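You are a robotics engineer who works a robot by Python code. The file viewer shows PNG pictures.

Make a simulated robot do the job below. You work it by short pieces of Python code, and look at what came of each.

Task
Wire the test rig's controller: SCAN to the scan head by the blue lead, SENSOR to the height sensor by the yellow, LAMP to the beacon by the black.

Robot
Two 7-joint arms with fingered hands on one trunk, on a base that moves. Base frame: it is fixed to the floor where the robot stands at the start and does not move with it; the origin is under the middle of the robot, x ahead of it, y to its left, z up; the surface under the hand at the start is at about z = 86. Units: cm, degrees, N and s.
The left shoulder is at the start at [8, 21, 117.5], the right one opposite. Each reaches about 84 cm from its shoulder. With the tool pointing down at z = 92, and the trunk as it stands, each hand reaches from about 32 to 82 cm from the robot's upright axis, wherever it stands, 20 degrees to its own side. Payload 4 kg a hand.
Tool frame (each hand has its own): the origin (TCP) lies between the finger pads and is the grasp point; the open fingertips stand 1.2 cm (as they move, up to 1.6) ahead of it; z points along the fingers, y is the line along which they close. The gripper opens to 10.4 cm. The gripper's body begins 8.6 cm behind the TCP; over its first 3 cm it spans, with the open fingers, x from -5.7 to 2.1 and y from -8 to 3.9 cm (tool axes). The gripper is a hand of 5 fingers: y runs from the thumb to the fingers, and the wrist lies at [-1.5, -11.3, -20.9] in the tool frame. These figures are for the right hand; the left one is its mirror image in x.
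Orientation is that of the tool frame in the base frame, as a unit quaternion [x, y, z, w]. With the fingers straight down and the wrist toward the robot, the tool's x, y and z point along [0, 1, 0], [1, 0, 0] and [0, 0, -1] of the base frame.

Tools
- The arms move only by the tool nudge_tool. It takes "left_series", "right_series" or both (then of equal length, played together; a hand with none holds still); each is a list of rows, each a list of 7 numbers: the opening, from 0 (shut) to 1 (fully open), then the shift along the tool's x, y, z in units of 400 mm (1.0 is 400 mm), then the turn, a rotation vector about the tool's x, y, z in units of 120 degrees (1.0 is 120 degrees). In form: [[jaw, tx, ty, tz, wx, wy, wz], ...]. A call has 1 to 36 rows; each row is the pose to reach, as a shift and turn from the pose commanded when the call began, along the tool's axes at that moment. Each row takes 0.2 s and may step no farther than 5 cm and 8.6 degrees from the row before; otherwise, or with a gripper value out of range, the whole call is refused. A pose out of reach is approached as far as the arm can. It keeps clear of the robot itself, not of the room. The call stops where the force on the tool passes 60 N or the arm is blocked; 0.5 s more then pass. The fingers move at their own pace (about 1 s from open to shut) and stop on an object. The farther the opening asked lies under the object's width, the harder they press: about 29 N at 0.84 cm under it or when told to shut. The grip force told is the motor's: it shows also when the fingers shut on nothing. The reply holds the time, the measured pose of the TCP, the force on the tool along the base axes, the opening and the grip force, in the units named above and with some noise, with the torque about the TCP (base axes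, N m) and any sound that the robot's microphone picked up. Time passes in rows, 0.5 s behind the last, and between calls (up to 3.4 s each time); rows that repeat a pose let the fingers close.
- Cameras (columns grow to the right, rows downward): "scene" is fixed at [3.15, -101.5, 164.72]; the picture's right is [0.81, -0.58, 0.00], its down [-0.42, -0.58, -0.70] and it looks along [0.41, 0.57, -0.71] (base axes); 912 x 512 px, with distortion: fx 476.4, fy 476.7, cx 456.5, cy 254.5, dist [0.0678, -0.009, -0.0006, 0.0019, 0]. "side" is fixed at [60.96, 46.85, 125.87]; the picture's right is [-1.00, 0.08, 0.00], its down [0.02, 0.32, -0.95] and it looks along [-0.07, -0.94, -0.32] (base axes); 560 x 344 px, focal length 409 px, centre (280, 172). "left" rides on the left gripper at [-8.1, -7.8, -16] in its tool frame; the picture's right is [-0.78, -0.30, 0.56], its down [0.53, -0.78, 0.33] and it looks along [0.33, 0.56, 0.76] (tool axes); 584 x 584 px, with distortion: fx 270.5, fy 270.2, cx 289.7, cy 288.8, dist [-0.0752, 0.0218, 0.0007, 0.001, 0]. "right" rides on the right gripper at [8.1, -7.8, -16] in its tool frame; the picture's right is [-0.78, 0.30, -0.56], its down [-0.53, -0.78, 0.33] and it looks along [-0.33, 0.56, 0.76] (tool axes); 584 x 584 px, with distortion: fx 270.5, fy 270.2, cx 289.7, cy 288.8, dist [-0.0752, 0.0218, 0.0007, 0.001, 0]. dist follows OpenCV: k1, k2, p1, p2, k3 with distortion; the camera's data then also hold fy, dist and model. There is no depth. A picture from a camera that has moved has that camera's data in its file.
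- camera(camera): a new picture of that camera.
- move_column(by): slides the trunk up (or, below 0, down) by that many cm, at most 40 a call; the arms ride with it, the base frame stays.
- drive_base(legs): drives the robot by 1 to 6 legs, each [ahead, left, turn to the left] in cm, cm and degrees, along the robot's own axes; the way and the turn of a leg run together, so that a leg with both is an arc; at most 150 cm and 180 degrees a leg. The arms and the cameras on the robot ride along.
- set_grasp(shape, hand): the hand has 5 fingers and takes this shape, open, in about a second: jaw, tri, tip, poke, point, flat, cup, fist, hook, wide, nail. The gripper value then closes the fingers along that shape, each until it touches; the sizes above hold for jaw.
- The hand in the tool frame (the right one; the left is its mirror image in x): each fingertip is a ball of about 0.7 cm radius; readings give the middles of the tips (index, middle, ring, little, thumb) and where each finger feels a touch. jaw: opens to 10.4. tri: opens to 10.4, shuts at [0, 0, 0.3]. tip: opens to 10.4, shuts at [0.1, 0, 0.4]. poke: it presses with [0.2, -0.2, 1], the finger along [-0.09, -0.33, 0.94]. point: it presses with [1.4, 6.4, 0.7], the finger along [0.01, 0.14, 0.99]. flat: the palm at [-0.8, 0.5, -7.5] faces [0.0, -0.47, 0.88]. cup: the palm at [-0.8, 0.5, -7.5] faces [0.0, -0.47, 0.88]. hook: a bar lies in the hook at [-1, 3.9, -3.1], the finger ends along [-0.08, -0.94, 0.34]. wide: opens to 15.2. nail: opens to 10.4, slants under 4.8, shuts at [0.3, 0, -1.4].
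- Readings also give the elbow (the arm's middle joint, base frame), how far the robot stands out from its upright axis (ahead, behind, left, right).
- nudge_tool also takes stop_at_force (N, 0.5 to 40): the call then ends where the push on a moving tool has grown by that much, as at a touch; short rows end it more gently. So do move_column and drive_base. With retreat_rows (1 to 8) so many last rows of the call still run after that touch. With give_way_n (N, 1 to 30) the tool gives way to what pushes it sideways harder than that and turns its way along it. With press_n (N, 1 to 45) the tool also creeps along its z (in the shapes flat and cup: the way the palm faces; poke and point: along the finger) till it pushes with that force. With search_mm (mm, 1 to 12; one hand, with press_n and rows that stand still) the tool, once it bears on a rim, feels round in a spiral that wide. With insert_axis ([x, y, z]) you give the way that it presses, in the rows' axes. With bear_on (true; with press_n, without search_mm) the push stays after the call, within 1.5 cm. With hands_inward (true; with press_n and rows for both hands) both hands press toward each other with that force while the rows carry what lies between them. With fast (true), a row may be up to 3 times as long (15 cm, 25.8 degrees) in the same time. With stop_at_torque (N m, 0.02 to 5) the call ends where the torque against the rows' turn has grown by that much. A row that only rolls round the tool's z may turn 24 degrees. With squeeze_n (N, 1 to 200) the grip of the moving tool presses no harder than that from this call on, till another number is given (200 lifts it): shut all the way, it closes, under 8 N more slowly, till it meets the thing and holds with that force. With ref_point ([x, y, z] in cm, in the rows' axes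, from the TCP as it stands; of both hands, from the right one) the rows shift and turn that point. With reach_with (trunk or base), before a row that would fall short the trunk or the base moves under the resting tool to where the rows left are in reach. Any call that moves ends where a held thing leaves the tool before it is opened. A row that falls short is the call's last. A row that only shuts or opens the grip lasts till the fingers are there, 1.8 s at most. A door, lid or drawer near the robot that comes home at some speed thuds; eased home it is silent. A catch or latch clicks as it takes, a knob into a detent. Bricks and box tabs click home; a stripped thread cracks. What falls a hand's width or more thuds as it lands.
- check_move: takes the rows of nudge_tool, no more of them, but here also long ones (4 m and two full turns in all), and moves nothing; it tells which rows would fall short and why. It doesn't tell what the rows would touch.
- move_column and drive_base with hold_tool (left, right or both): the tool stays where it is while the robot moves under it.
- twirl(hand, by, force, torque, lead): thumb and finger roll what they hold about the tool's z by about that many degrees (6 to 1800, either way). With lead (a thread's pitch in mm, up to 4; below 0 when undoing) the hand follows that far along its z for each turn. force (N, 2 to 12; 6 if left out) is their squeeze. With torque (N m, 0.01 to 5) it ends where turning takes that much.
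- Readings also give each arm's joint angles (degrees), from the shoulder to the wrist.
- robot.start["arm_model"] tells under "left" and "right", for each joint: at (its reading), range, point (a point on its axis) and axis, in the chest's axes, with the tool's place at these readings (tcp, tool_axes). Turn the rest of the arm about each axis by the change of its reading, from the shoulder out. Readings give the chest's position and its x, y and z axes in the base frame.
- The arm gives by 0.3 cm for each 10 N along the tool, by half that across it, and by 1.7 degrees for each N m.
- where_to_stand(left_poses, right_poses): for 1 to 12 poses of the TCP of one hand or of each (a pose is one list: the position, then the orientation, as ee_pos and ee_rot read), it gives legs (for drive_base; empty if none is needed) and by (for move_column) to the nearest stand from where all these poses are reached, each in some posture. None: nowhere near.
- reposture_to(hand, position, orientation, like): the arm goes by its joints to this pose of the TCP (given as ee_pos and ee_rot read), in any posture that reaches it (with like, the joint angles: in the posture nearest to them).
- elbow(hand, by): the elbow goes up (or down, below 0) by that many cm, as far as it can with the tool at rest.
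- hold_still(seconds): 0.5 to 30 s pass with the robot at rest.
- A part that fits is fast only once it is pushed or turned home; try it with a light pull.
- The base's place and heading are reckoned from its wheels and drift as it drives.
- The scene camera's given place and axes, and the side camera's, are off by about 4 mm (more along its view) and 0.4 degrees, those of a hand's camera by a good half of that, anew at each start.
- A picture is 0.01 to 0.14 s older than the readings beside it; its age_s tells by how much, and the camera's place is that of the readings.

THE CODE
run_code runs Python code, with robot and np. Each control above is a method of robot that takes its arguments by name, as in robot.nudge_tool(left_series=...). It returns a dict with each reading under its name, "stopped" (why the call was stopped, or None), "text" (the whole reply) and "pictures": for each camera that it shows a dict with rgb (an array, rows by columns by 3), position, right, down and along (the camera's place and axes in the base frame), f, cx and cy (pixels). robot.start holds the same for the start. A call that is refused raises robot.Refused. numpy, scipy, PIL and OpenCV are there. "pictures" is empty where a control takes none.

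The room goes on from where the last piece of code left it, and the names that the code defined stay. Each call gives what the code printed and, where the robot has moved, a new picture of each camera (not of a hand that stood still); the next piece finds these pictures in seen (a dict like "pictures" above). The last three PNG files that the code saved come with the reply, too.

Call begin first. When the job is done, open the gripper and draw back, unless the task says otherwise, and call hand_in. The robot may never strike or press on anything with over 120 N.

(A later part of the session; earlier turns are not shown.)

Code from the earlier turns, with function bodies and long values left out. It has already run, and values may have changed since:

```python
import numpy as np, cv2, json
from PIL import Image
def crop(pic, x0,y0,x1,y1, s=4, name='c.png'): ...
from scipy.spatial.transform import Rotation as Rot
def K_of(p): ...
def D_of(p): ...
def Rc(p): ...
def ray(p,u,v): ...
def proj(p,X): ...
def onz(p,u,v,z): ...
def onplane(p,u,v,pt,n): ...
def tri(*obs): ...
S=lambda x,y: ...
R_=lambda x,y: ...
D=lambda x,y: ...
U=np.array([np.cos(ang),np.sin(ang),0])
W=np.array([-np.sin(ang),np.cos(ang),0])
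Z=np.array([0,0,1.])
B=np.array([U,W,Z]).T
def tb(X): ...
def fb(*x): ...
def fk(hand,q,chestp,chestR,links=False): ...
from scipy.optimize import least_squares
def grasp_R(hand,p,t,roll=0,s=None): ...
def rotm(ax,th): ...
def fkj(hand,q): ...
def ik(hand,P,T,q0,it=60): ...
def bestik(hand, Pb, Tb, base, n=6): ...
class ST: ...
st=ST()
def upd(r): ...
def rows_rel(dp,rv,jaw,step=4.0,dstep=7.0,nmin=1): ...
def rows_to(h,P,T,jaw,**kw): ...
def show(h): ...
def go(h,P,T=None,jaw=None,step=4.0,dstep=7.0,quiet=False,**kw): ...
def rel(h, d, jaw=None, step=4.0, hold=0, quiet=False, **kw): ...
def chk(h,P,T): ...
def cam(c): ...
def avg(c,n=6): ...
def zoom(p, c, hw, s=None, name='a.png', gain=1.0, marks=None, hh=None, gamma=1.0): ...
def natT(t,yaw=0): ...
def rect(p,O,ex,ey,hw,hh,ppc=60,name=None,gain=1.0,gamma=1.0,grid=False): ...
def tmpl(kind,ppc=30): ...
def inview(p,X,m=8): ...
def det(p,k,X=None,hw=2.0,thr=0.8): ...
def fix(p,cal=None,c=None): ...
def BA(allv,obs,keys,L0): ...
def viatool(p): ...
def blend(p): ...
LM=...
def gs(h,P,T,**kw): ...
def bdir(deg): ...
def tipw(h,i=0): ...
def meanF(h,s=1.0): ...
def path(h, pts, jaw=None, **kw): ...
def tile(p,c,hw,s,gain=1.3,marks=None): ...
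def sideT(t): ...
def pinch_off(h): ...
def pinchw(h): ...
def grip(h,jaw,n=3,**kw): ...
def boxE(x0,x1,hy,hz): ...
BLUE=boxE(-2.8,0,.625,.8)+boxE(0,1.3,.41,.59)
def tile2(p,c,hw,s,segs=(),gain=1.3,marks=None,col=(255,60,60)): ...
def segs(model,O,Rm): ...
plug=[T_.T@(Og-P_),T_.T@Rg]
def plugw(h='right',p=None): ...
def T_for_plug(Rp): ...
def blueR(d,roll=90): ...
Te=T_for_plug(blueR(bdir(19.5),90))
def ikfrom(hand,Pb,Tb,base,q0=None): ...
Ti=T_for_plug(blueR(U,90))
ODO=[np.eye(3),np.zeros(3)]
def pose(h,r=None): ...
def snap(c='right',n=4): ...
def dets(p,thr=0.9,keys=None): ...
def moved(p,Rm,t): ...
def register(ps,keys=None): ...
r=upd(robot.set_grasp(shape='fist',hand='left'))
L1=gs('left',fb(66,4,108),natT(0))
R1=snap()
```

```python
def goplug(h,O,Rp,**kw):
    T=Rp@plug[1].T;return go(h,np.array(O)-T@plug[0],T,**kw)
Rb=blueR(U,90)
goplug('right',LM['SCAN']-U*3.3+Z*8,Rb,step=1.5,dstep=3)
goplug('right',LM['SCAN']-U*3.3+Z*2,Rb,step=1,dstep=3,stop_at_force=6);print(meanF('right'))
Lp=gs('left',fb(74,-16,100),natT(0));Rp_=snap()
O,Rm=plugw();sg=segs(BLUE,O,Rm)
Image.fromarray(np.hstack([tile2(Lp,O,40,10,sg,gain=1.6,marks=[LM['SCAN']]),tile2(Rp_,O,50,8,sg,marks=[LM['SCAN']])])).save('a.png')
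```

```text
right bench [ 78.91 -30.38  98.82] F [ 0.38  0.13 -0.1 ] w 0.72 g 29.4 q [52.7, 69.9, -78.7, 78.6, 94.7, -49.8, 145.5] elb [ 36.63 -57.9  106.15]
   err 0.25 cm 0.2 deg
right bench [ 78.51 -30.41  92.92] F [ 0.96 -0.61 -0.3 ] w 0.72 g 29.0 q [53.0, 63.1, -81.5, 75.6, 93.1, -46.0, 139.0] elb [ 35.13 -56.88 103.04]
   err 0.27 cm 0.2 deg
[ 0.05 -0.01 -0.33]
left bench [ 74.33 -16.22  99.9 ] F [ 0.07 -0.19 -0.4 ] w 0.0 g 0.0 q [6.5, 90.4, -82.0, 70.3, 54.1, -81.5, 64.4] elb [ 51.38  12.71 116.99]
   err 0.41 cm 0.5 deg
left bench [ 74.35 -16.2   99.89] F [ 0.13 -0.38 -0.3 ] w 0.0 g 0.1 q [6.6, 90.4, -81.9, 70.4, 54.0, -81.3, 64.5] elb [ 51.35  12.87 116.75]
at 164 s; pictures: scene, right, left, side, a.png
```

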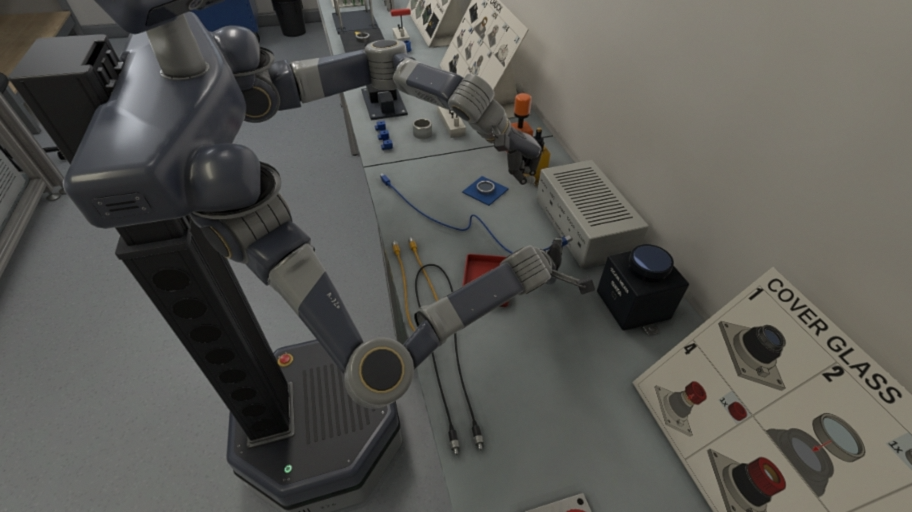

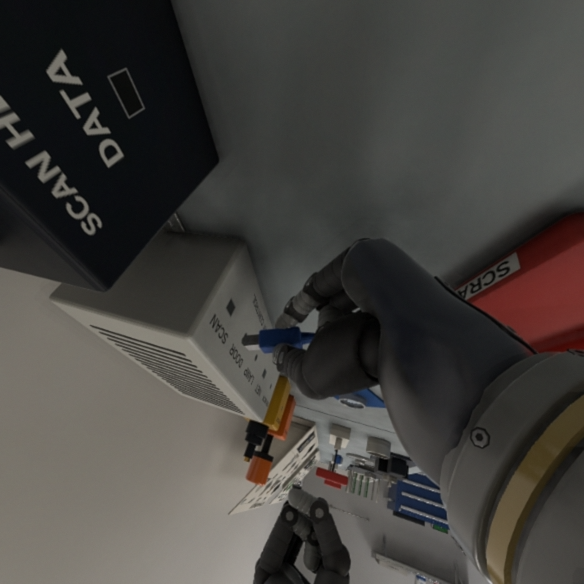

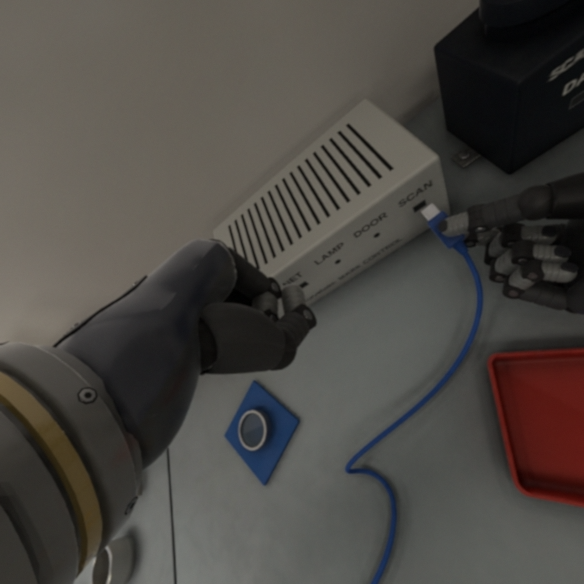

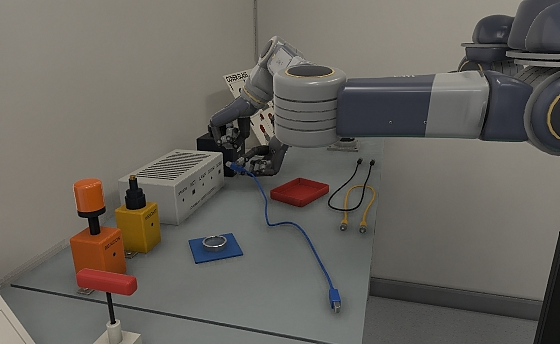

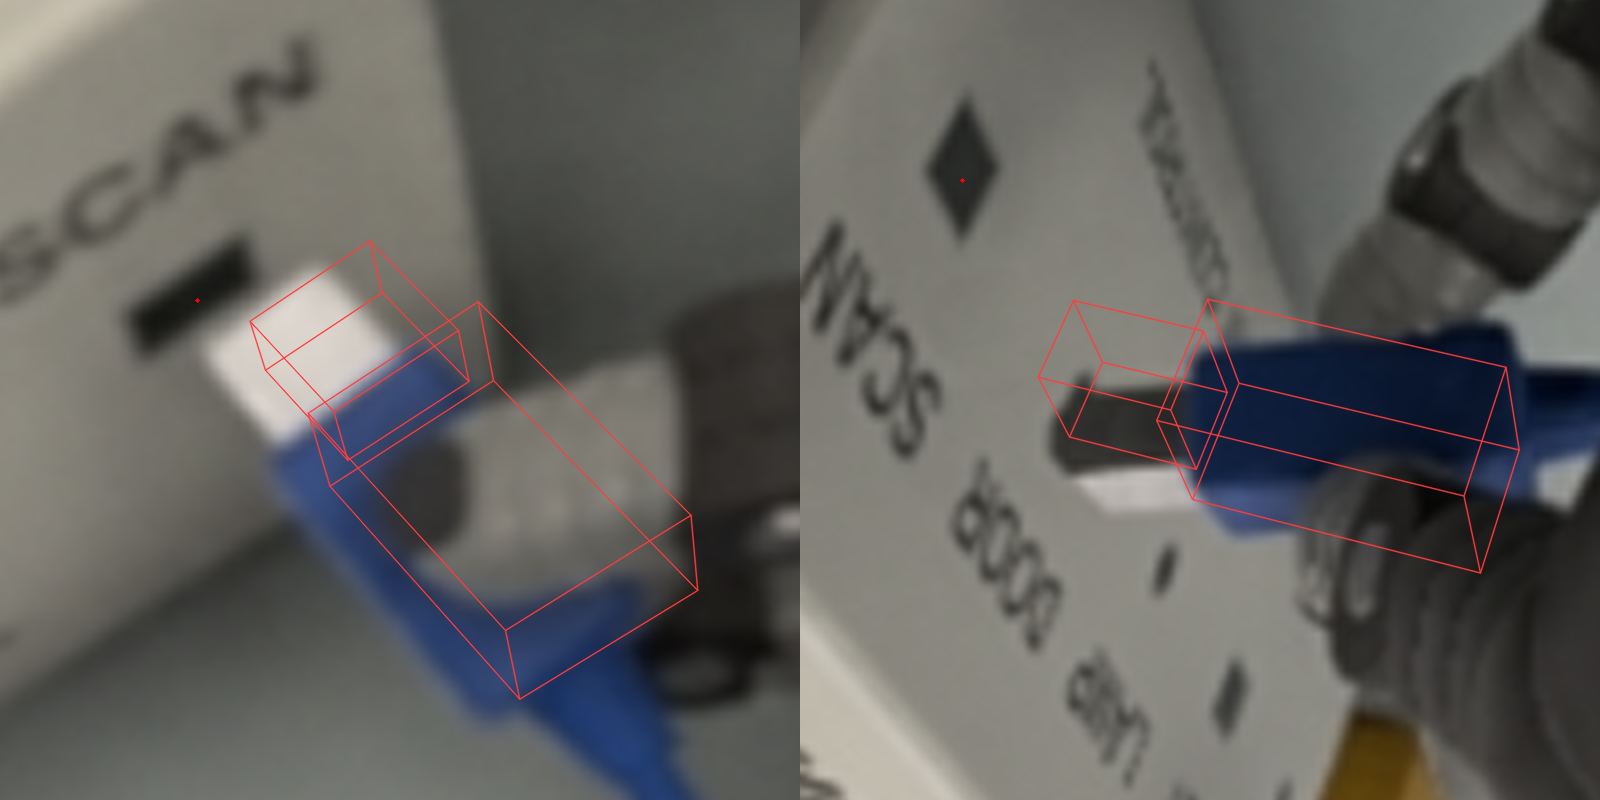

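```python
r=upd(robot.hold_still(seconds=3));print([l for l in r['text'].split('\n') if l.startswith('right')])
Lp=snap('left',6);Rp_=snap('right',6);Sp=snap('side',6)
zl=zoom(Lp,O,30,s=16,name='a.png',gain=1.8);zr=zoom(Rp_,(272,342),40,s=12,name='b.png',gain=1.8,gamma=0.7);zs=zoom(Sp,O,20,s=20,name='c.png',gain=1.5)
```

```text
['right_ee_pos: [63.7, -55.48, 92.8]', 'right_ee_rot: [0.608, -0.365, 0.364, -0.604]', 'right_wrist_force: [0.2, -1.0, 0.9]', 'right_mean force: [-0.07, 0.11, 0.04]', 'right_moment: [0.01, 0.0, 0.02]', 'right_width: 0.71', 'right_gripper_force: 28.9', 'right_shape: tip', 'right_fingertips: [[0.11, 1.23, 0.41], [-0.79, -0.18, -5.77], [-2.5, -0.48, -6.59], [-3.74, -0.59, -7.0], [0.41, -0.88, 0.26]]', 'right_touch: [[0.18, 0.9, 0.43], -, -, -, [0.3, -0.52, 0.31]]', 'right_joint angles: [53.1, 63.6, -82.1, 75.8, 93.6, -45.5, 139.2]', 'right_elbow: [14.1, -65.43, 103.54]']
a.png origin 410 185 scale 16
b.png origin 232 302 scale 12
c.png origin 211 145 scale 20
at 167 s; pictures: scene, side, a.png, b.png, c.png
```

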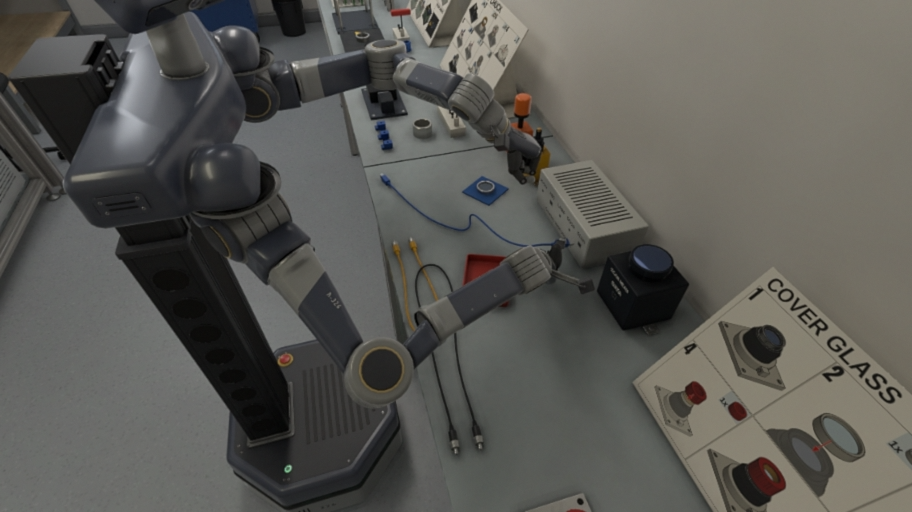

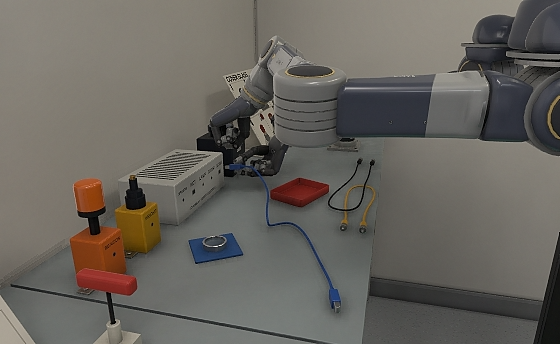

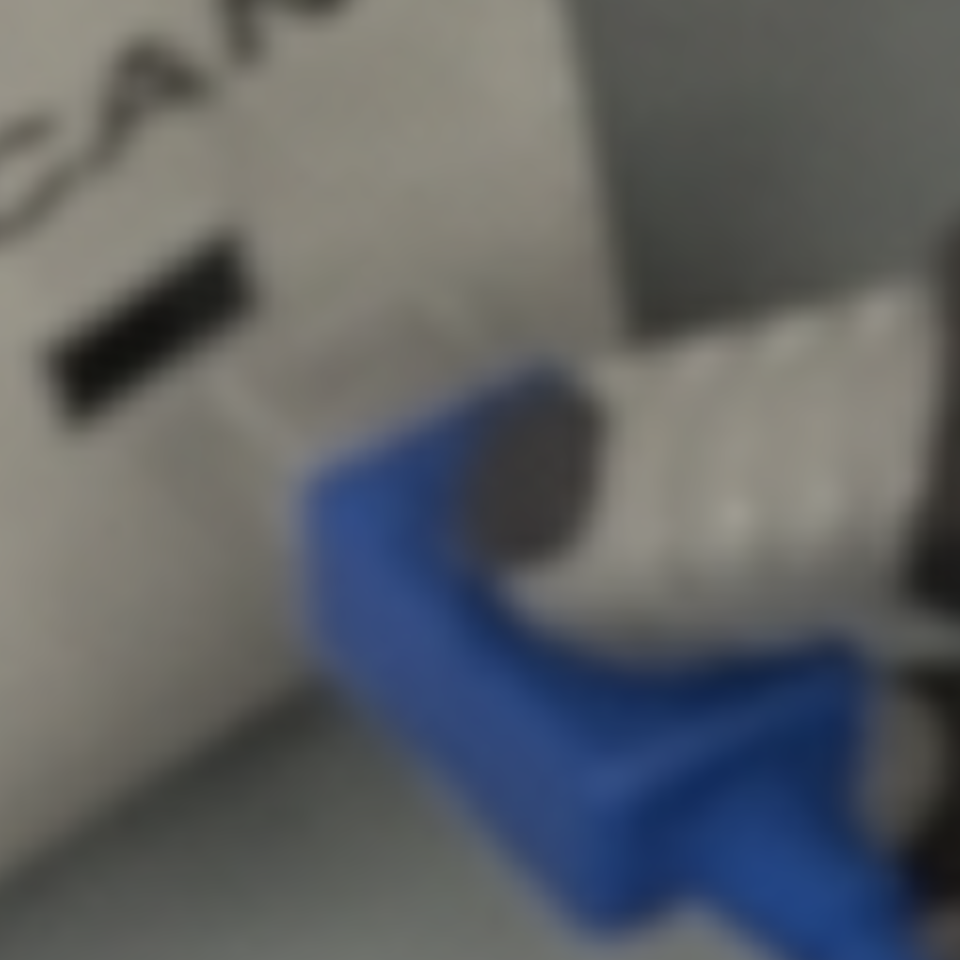

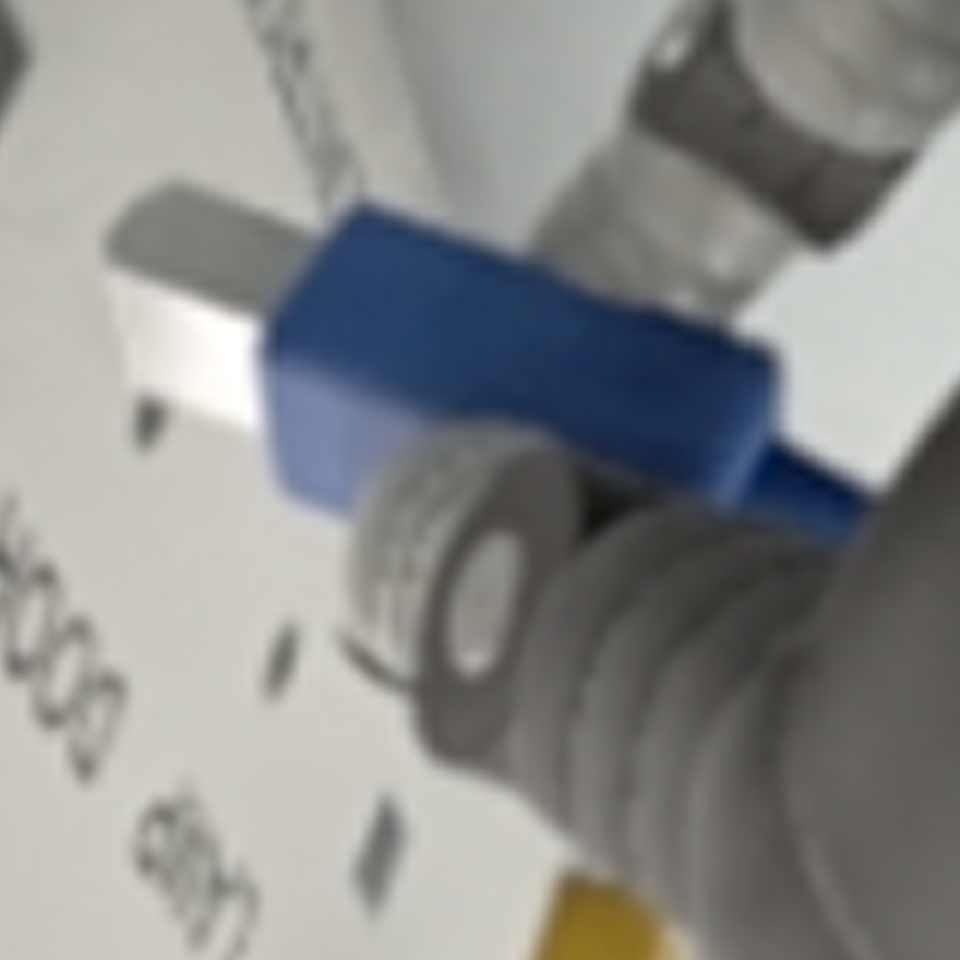

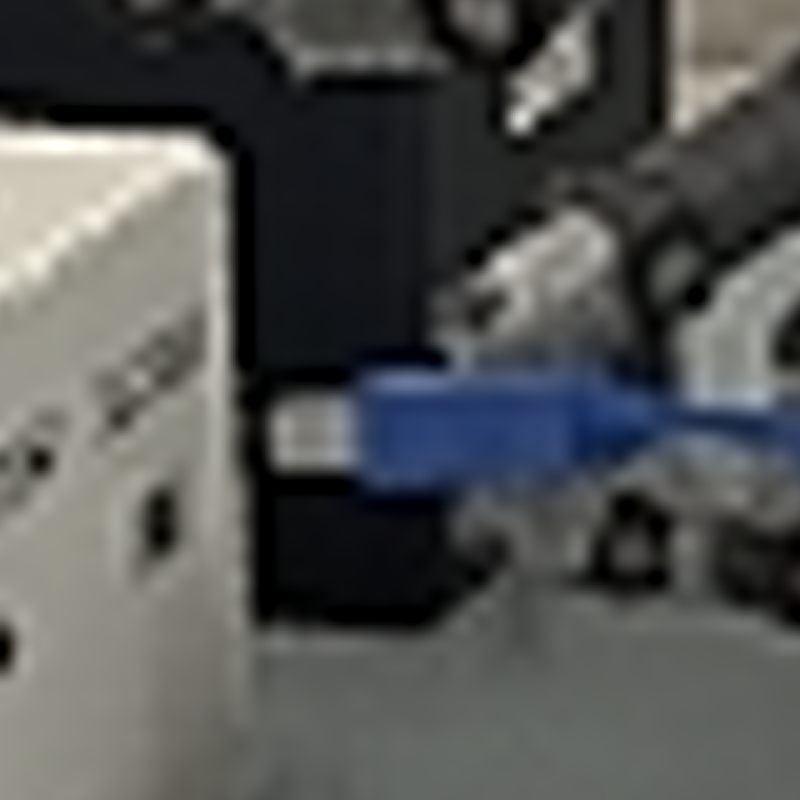

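```python
def watch(h='right',n=8,dt=0.5,c=(272,342),hw=40,s=5):
    ims=[]
    for k in range(n):
        r=upd(robot.hold_still(seconds=dt));f=r[h+'_fingertips'];print(r['time'],r[h+'_width'],r[h+'_gripper_force'],f[0],f[1],f[4]);ims.append(tile(cam(h),c,hw,s,gain=1.6))
    m=n//2;Image.fromarray(np.vstack([np.hstack(ims[:m]),np.hstack(ims[m:])])).save('a.png')
watch()
```

```text
167.3 0.65 28.9 [0.25, 1.18, 0.41] [-0.79, -0.18, -5.77] [-0.72, -0.74, 0.04]
167.9 0.65 29.0 [0.25, 1.18, 0.41] [-0.79, -0.18, -5.77] [-0.59, -0.77, 0.06]
168.5 0.7 28.9 [0.08, 1.23, 0.46] [-0.79, -0.18, -5.77] [0.1, -0.99, 0.15]
169.2 0.71 29.0 [0.08, 1.23, 0.46] [-0.79, -0.18, -5.77] [0.97, -0.79, 0.18]
169.7 0.7 28.6 [0.08, 1.23, 0.46] [-0.79, -0.18, -5.77] [0.97, -0.8, 0.2]
170.3 0.7 29.3 [0.12, 1.43, 0.37] [-0.79, -0.18, -5.77] [0.22, -0.73, 0.22]
170.9 0.54 29.0 [0.37, 0.2, 0.09] [-0.79, -0.18, -5.77] [-1.71, -0.54, -0.1]
171.5 0.07 0.1 [0.53, -1.48, -0.53] [-0.8, -0.22, -5.6] [-0.51, 0.81, -0.36]
at 172 s; pictures: scene, right, side, a.png
```

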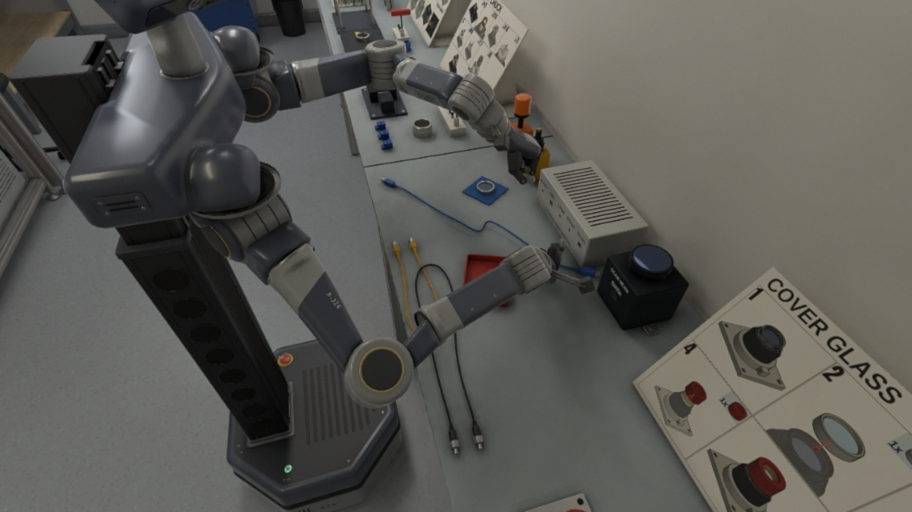

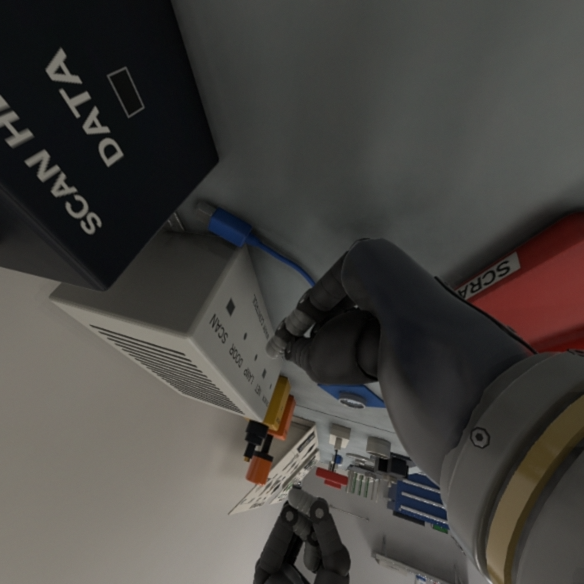

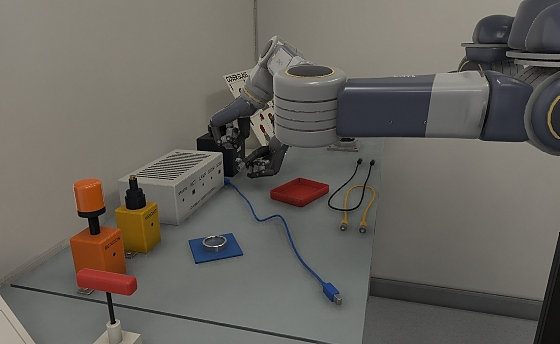

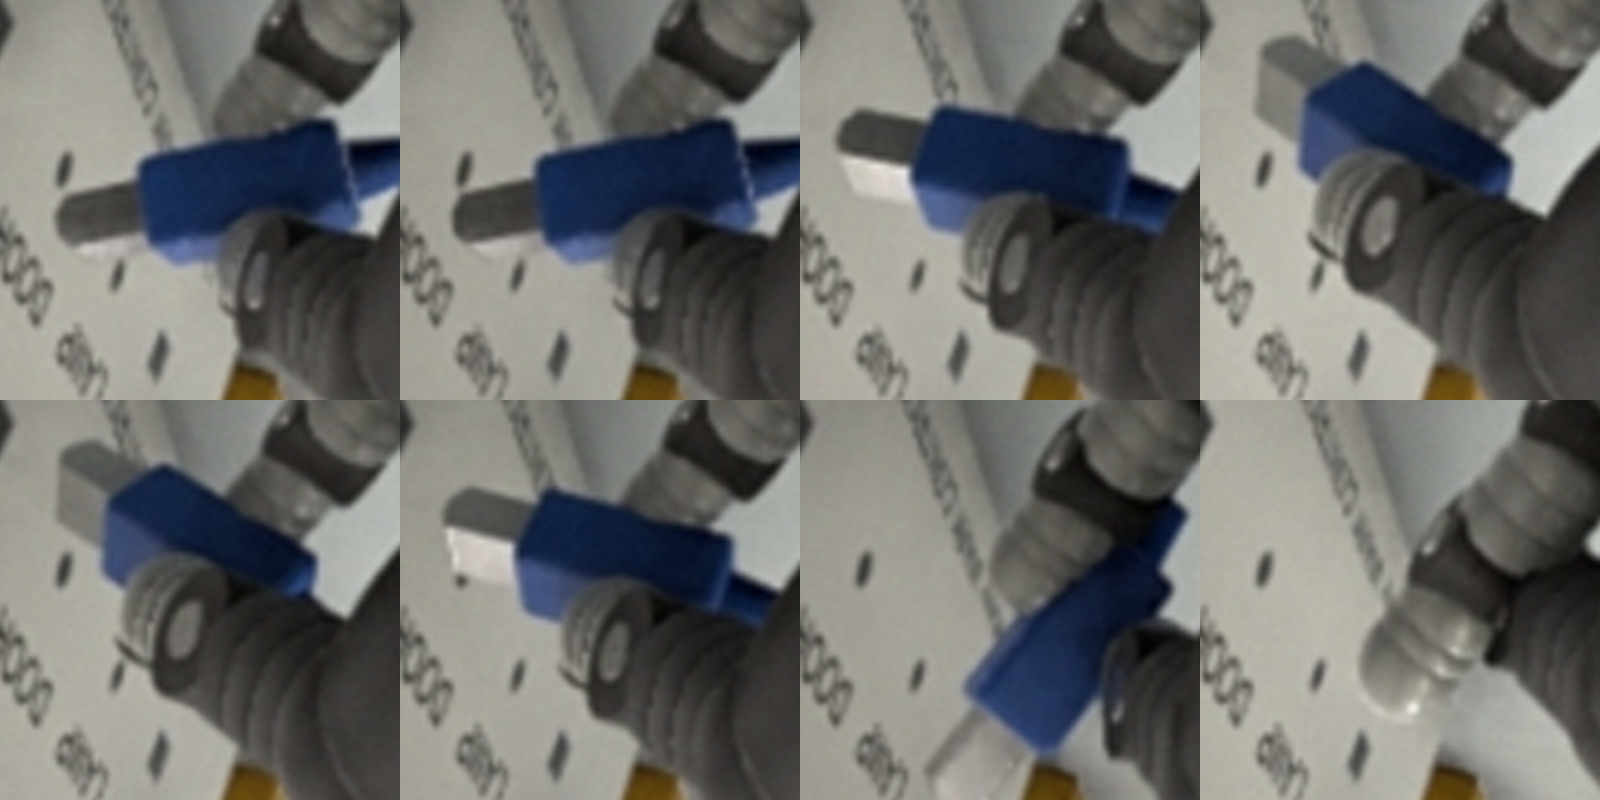

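```python
grip('right',0.25,n=4)
rel('right',[-3,0,9],step=2)
Lp=snap('left');zl=zoom(Lp,fb(80,-34,87),80,name='a.png',gain=1.8)
Sp=snap('side');zoom(Sp,fb(50,7,87),40,name='b.png',gain=1.4)
Cp=snap('scene');zoom(Cp,fb(80,-34,87),50,name='c.png',gain=1.5)
```

```text
w 2.41 g 0.1 tips [-0.02, 1.96, 0.41] [-0.82, -0.31, -4.68] [0.02, -2.07, 0.34] touch None F [0.2  0.27 0.13]
right bench [ 75.63 -30.41 101.81] F [0.15 0.48 0.5 ] w 2.4 g 0.1 q [57.9, 72.3, -78.4, 88.1, 93.5, -51.8, 152.2] elb [ 34.29 -59.52 107.54]
a.png origin 404 148 scale 6
b.png origin 283 242 scale 12
c.png origin 518 223 scale 10
at 175 s; pictures: scene, right, side, a.png, b.png, c.png
```

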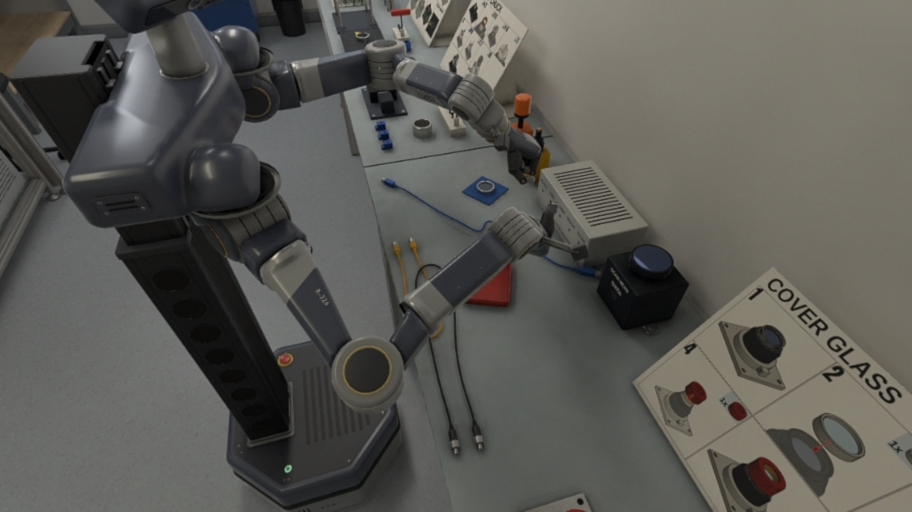

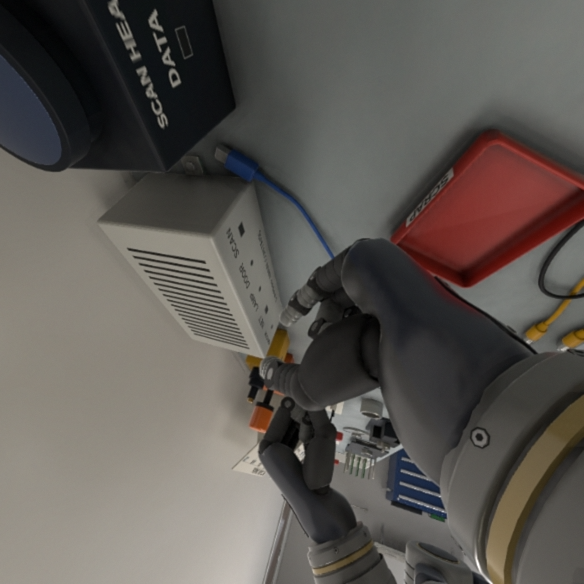

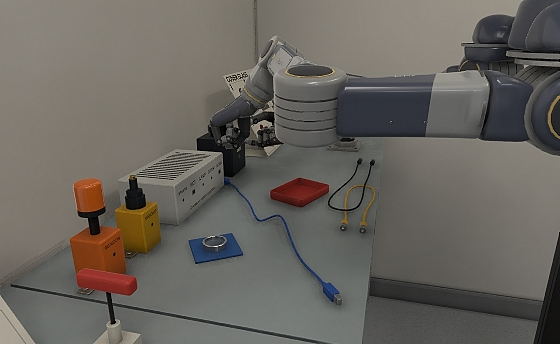

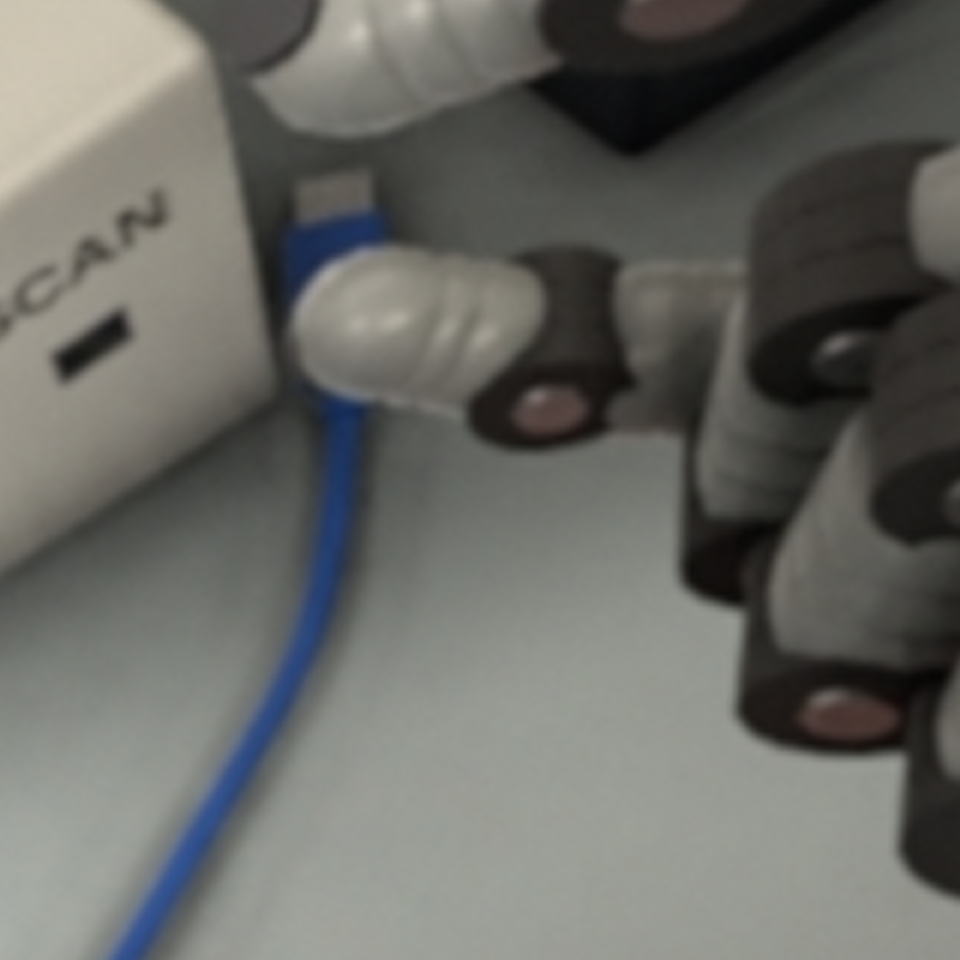

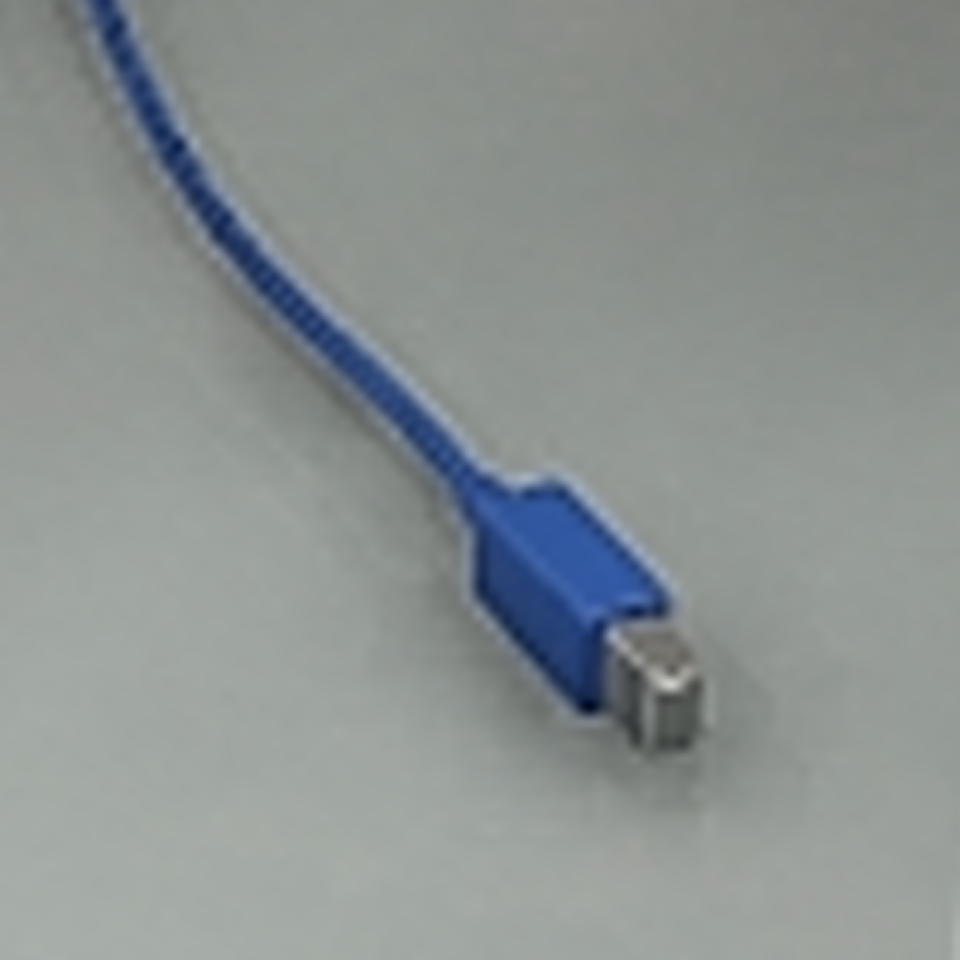

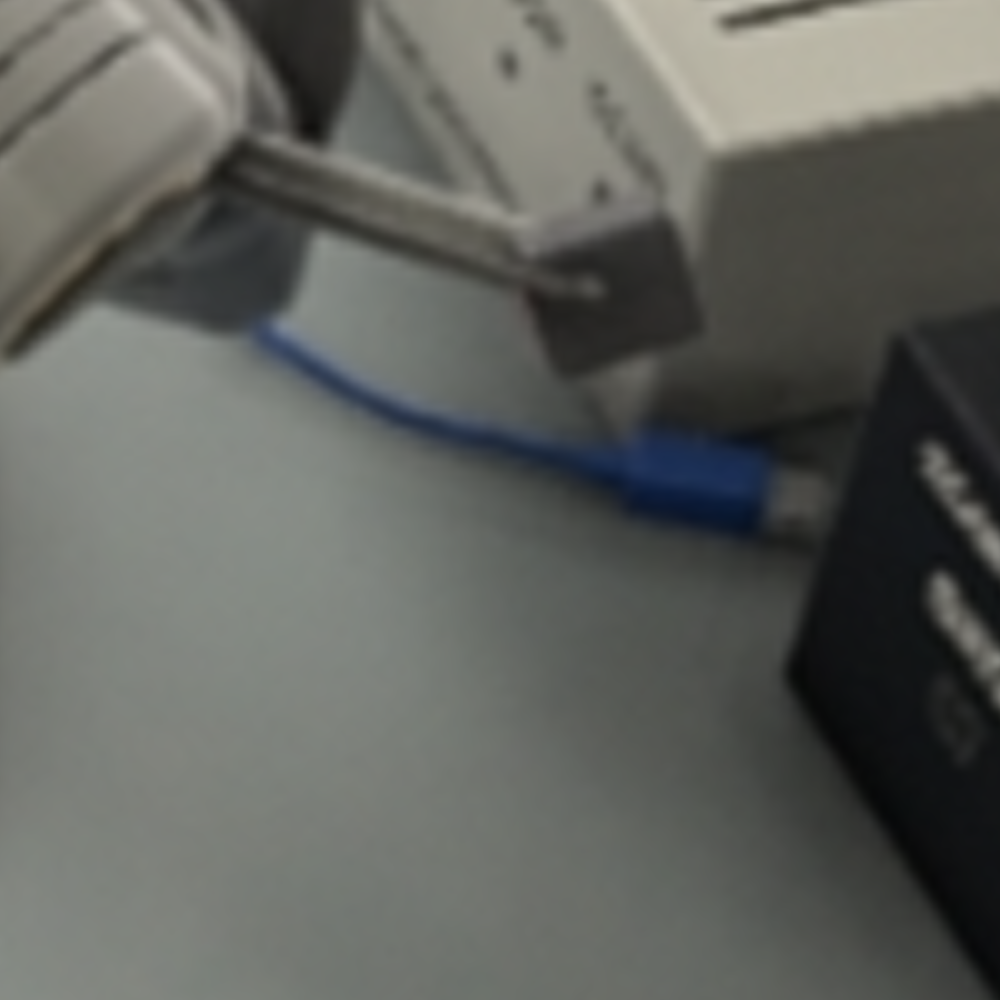

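```python
rel('right',[-8,-18,6],step=3)
Lp=snap('left')
def topv(p,a,b,hw,hh,z=86.3,ppc=30,gain=1.6,name=None):
    im=np.ascontiguousarray(rect(p,fb(a,b,z),-W,-U,hw,hh,ppc,gain=gain))
    stp=1 if ppc>=60 else (2 if ppc>=25 else 5)
    for A in range(int(np.ceil((a-hh)/stp))*stp,int(a+hh)+1,stp):
        y=int(round((a+hh-A)*ppc));cv2.putText(im,str(A),(2,y+4),0,0.4,(255,255,0),1)
        for Bq in range(int(np.ceil((b-hw)/stp))*stp,int(b+hw)+1,stp):
            x=int(round((b+hw-Bq)*ppc));cv2.circle(im,(x,y),1,(255,0,0),-1)
    for Bq in range(int(np.ceil((b-hw)/stp))*stp,int(b+hw)+1,stp): cv2.putText(im,str(Bq),(int(round((b+hw-Bq)*ppc))-10,12),0,0.4,(255,255,0),1)
    if name: Image.fromarray(im).save(name)
    return im
topv(Lp,72,-22,20,16,name='a.png');
```

```text
right bench [ 67.54 -48.49 108.1 ] F [ 0.55 -0.65 -0.2 ] w 2.4 g 0.0 q [80.4, 75.6, -67.3, 83.4, 112.1, -74.9, 130.2] elb [ 23.79 -62.81 108.66]
at 177 s; pictures: scene, right, side, a.png
```

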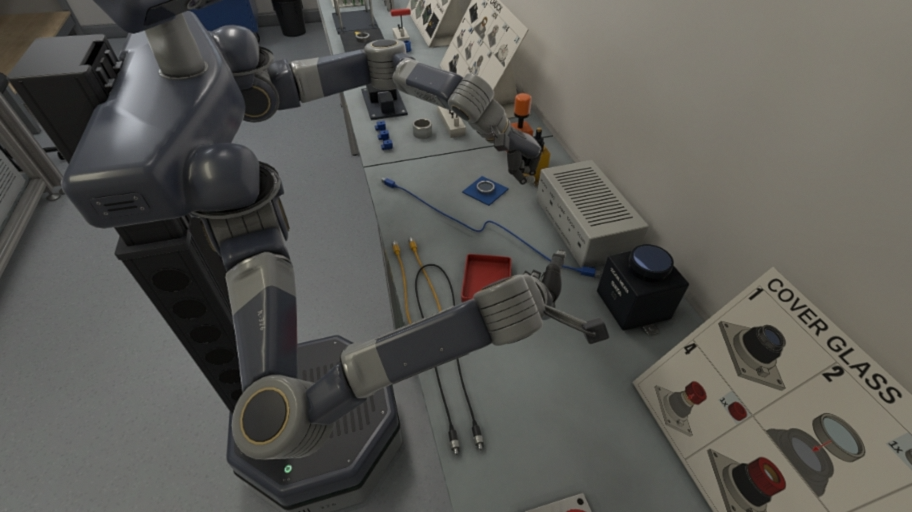

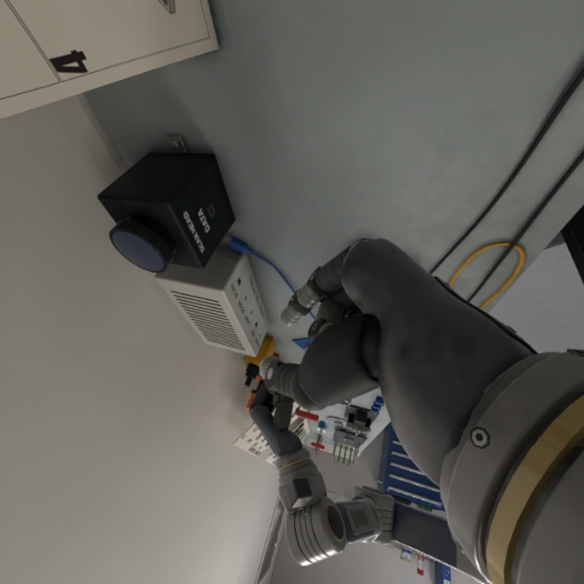

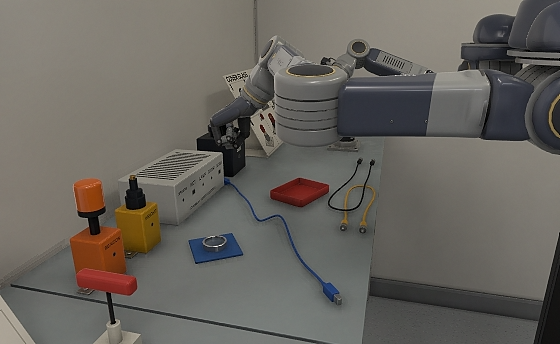

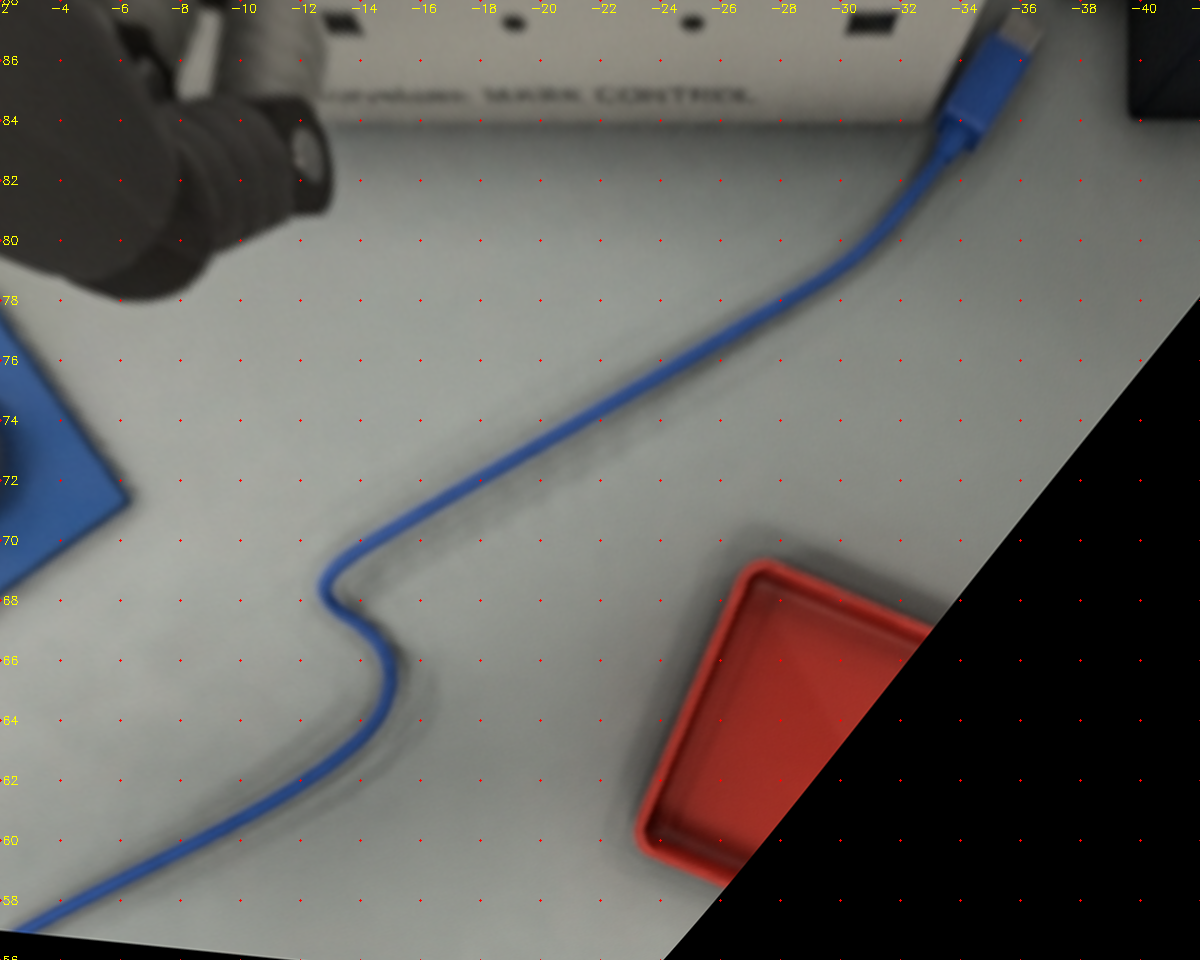

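```python
from scipy.ndimage import map_coordinates
Sp=snap('side');Cp=snap('scene')
def blueness(p): a=p['rgb'].astype(float);return (a[...,2]-(a[...,0]+a[...,1])/2)
def cableZ(p,a,b,others,fn=blueness,z0=86.3):
    uv=proj(p,fb(a,b,z0));zs=np.arange(86.0,93,0.05);X=np.array([onz(p,*uv,z) for z in zs]);out=[]
    for q in others:
        u=proj(q,X);v=map_coordinates(fn(q),[u[:,1],u[:,0]],order=1);w=np.clip(v-0.6*v.max(),0,None);out.append(tb((X*w[:,None]).sum(0)/w.sum()))
    return out
for a,b in [(78.6,-29.2),(76.7,-26),(74.4,-22),(73.2,-20),(72.1,-18),(70.95,-16),(69.8,-14)]: print(cableZ(Lp,a,b,[Sp,Cp]))
```

```text
[array([ 78.5 , -29.16,  86.54]), array([ 78.25, -29.06,  87.15])]
[array([ 76.48, -25.97,  86.93]), array([ 76.54, -25.97,  86.77])]
[array([ 74.01, -22.12,  87.73]), array([ 74.06, -22.1 ,  87.54])]
[array([ 72.81, -20.25,  87.98]), array([ 72.84, -20.23,  87.87])]
[array([ 71.72, -18.42,  88.23]), array([ 71.75, -18.38,  88.08])]
[array([ 70.64, -16.56,  88.29]), array([ 70.66, -16.52,  88.12])]
[array([ 69.57, -14.69,  88.27]), array([ 69.61, -14.55,  87.88])]
at 177 s; pictures: none, as the robot has not moved
```

```python
r=upd(robot.set_grasp(shape='tri',hand='left'));st.jaw['left']=0.22
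Tc=grasp_R('left',bdir(-59),0);Gc=fb(72.3,-19.3,88.2)
go('left',Gc+Z*6,Tc)
p=gs('left',Gc+Z*1.5,Tc)
go('left',Gc,Tc,step=0.3,stop_at_force=3)
grip('left',0,n=6,squeeze_n=6)
p=snap('left');zoom(p,Gc,70,name='a.png',gain=1.6)
```

```text
left bench [ 72.21 -19.34  94.15] F [0.02 0.54 0.6 ] w 2.74 g 15.1 q [-8.7, 86.5, -87.3, 58.3, 48.5, -95.1, 96.4] elb [ 51.8    4.8  114.79]
   err 0.11 cm 0.3 deg
left bench [ 72.25 -19.12  89.71] F [0.4  0.36 0.  ] w 2.26 g 0.0 q [-8.8, 81.5, -88.5, 57.0, 45.5, -91.4, 98.0] elb [ 51.18   4.72 112.18]
left bench [ 72.34 -19.29  88.2 ] F [ 0.28  0.1  -0.5 ] w 2.26 g 0.0 q [-9.9, 80.0, -89.1, 55.3, 44.4, -90.2, 98.3] elb [ 51.24   4.62 111.64]
   err 0.04 cm 0.3 deg
w 0.0 g 6.0 tips [-1.02, 0.25, 0.45] [1.0, 0.32, 0.46] [0.02, -1.12, 0.44] touch None F [ 0.03  0.13 -0.16]
a.png origin 224 268 scale 7
at 186 s; pictures: scene, right, left, side, a.png
```

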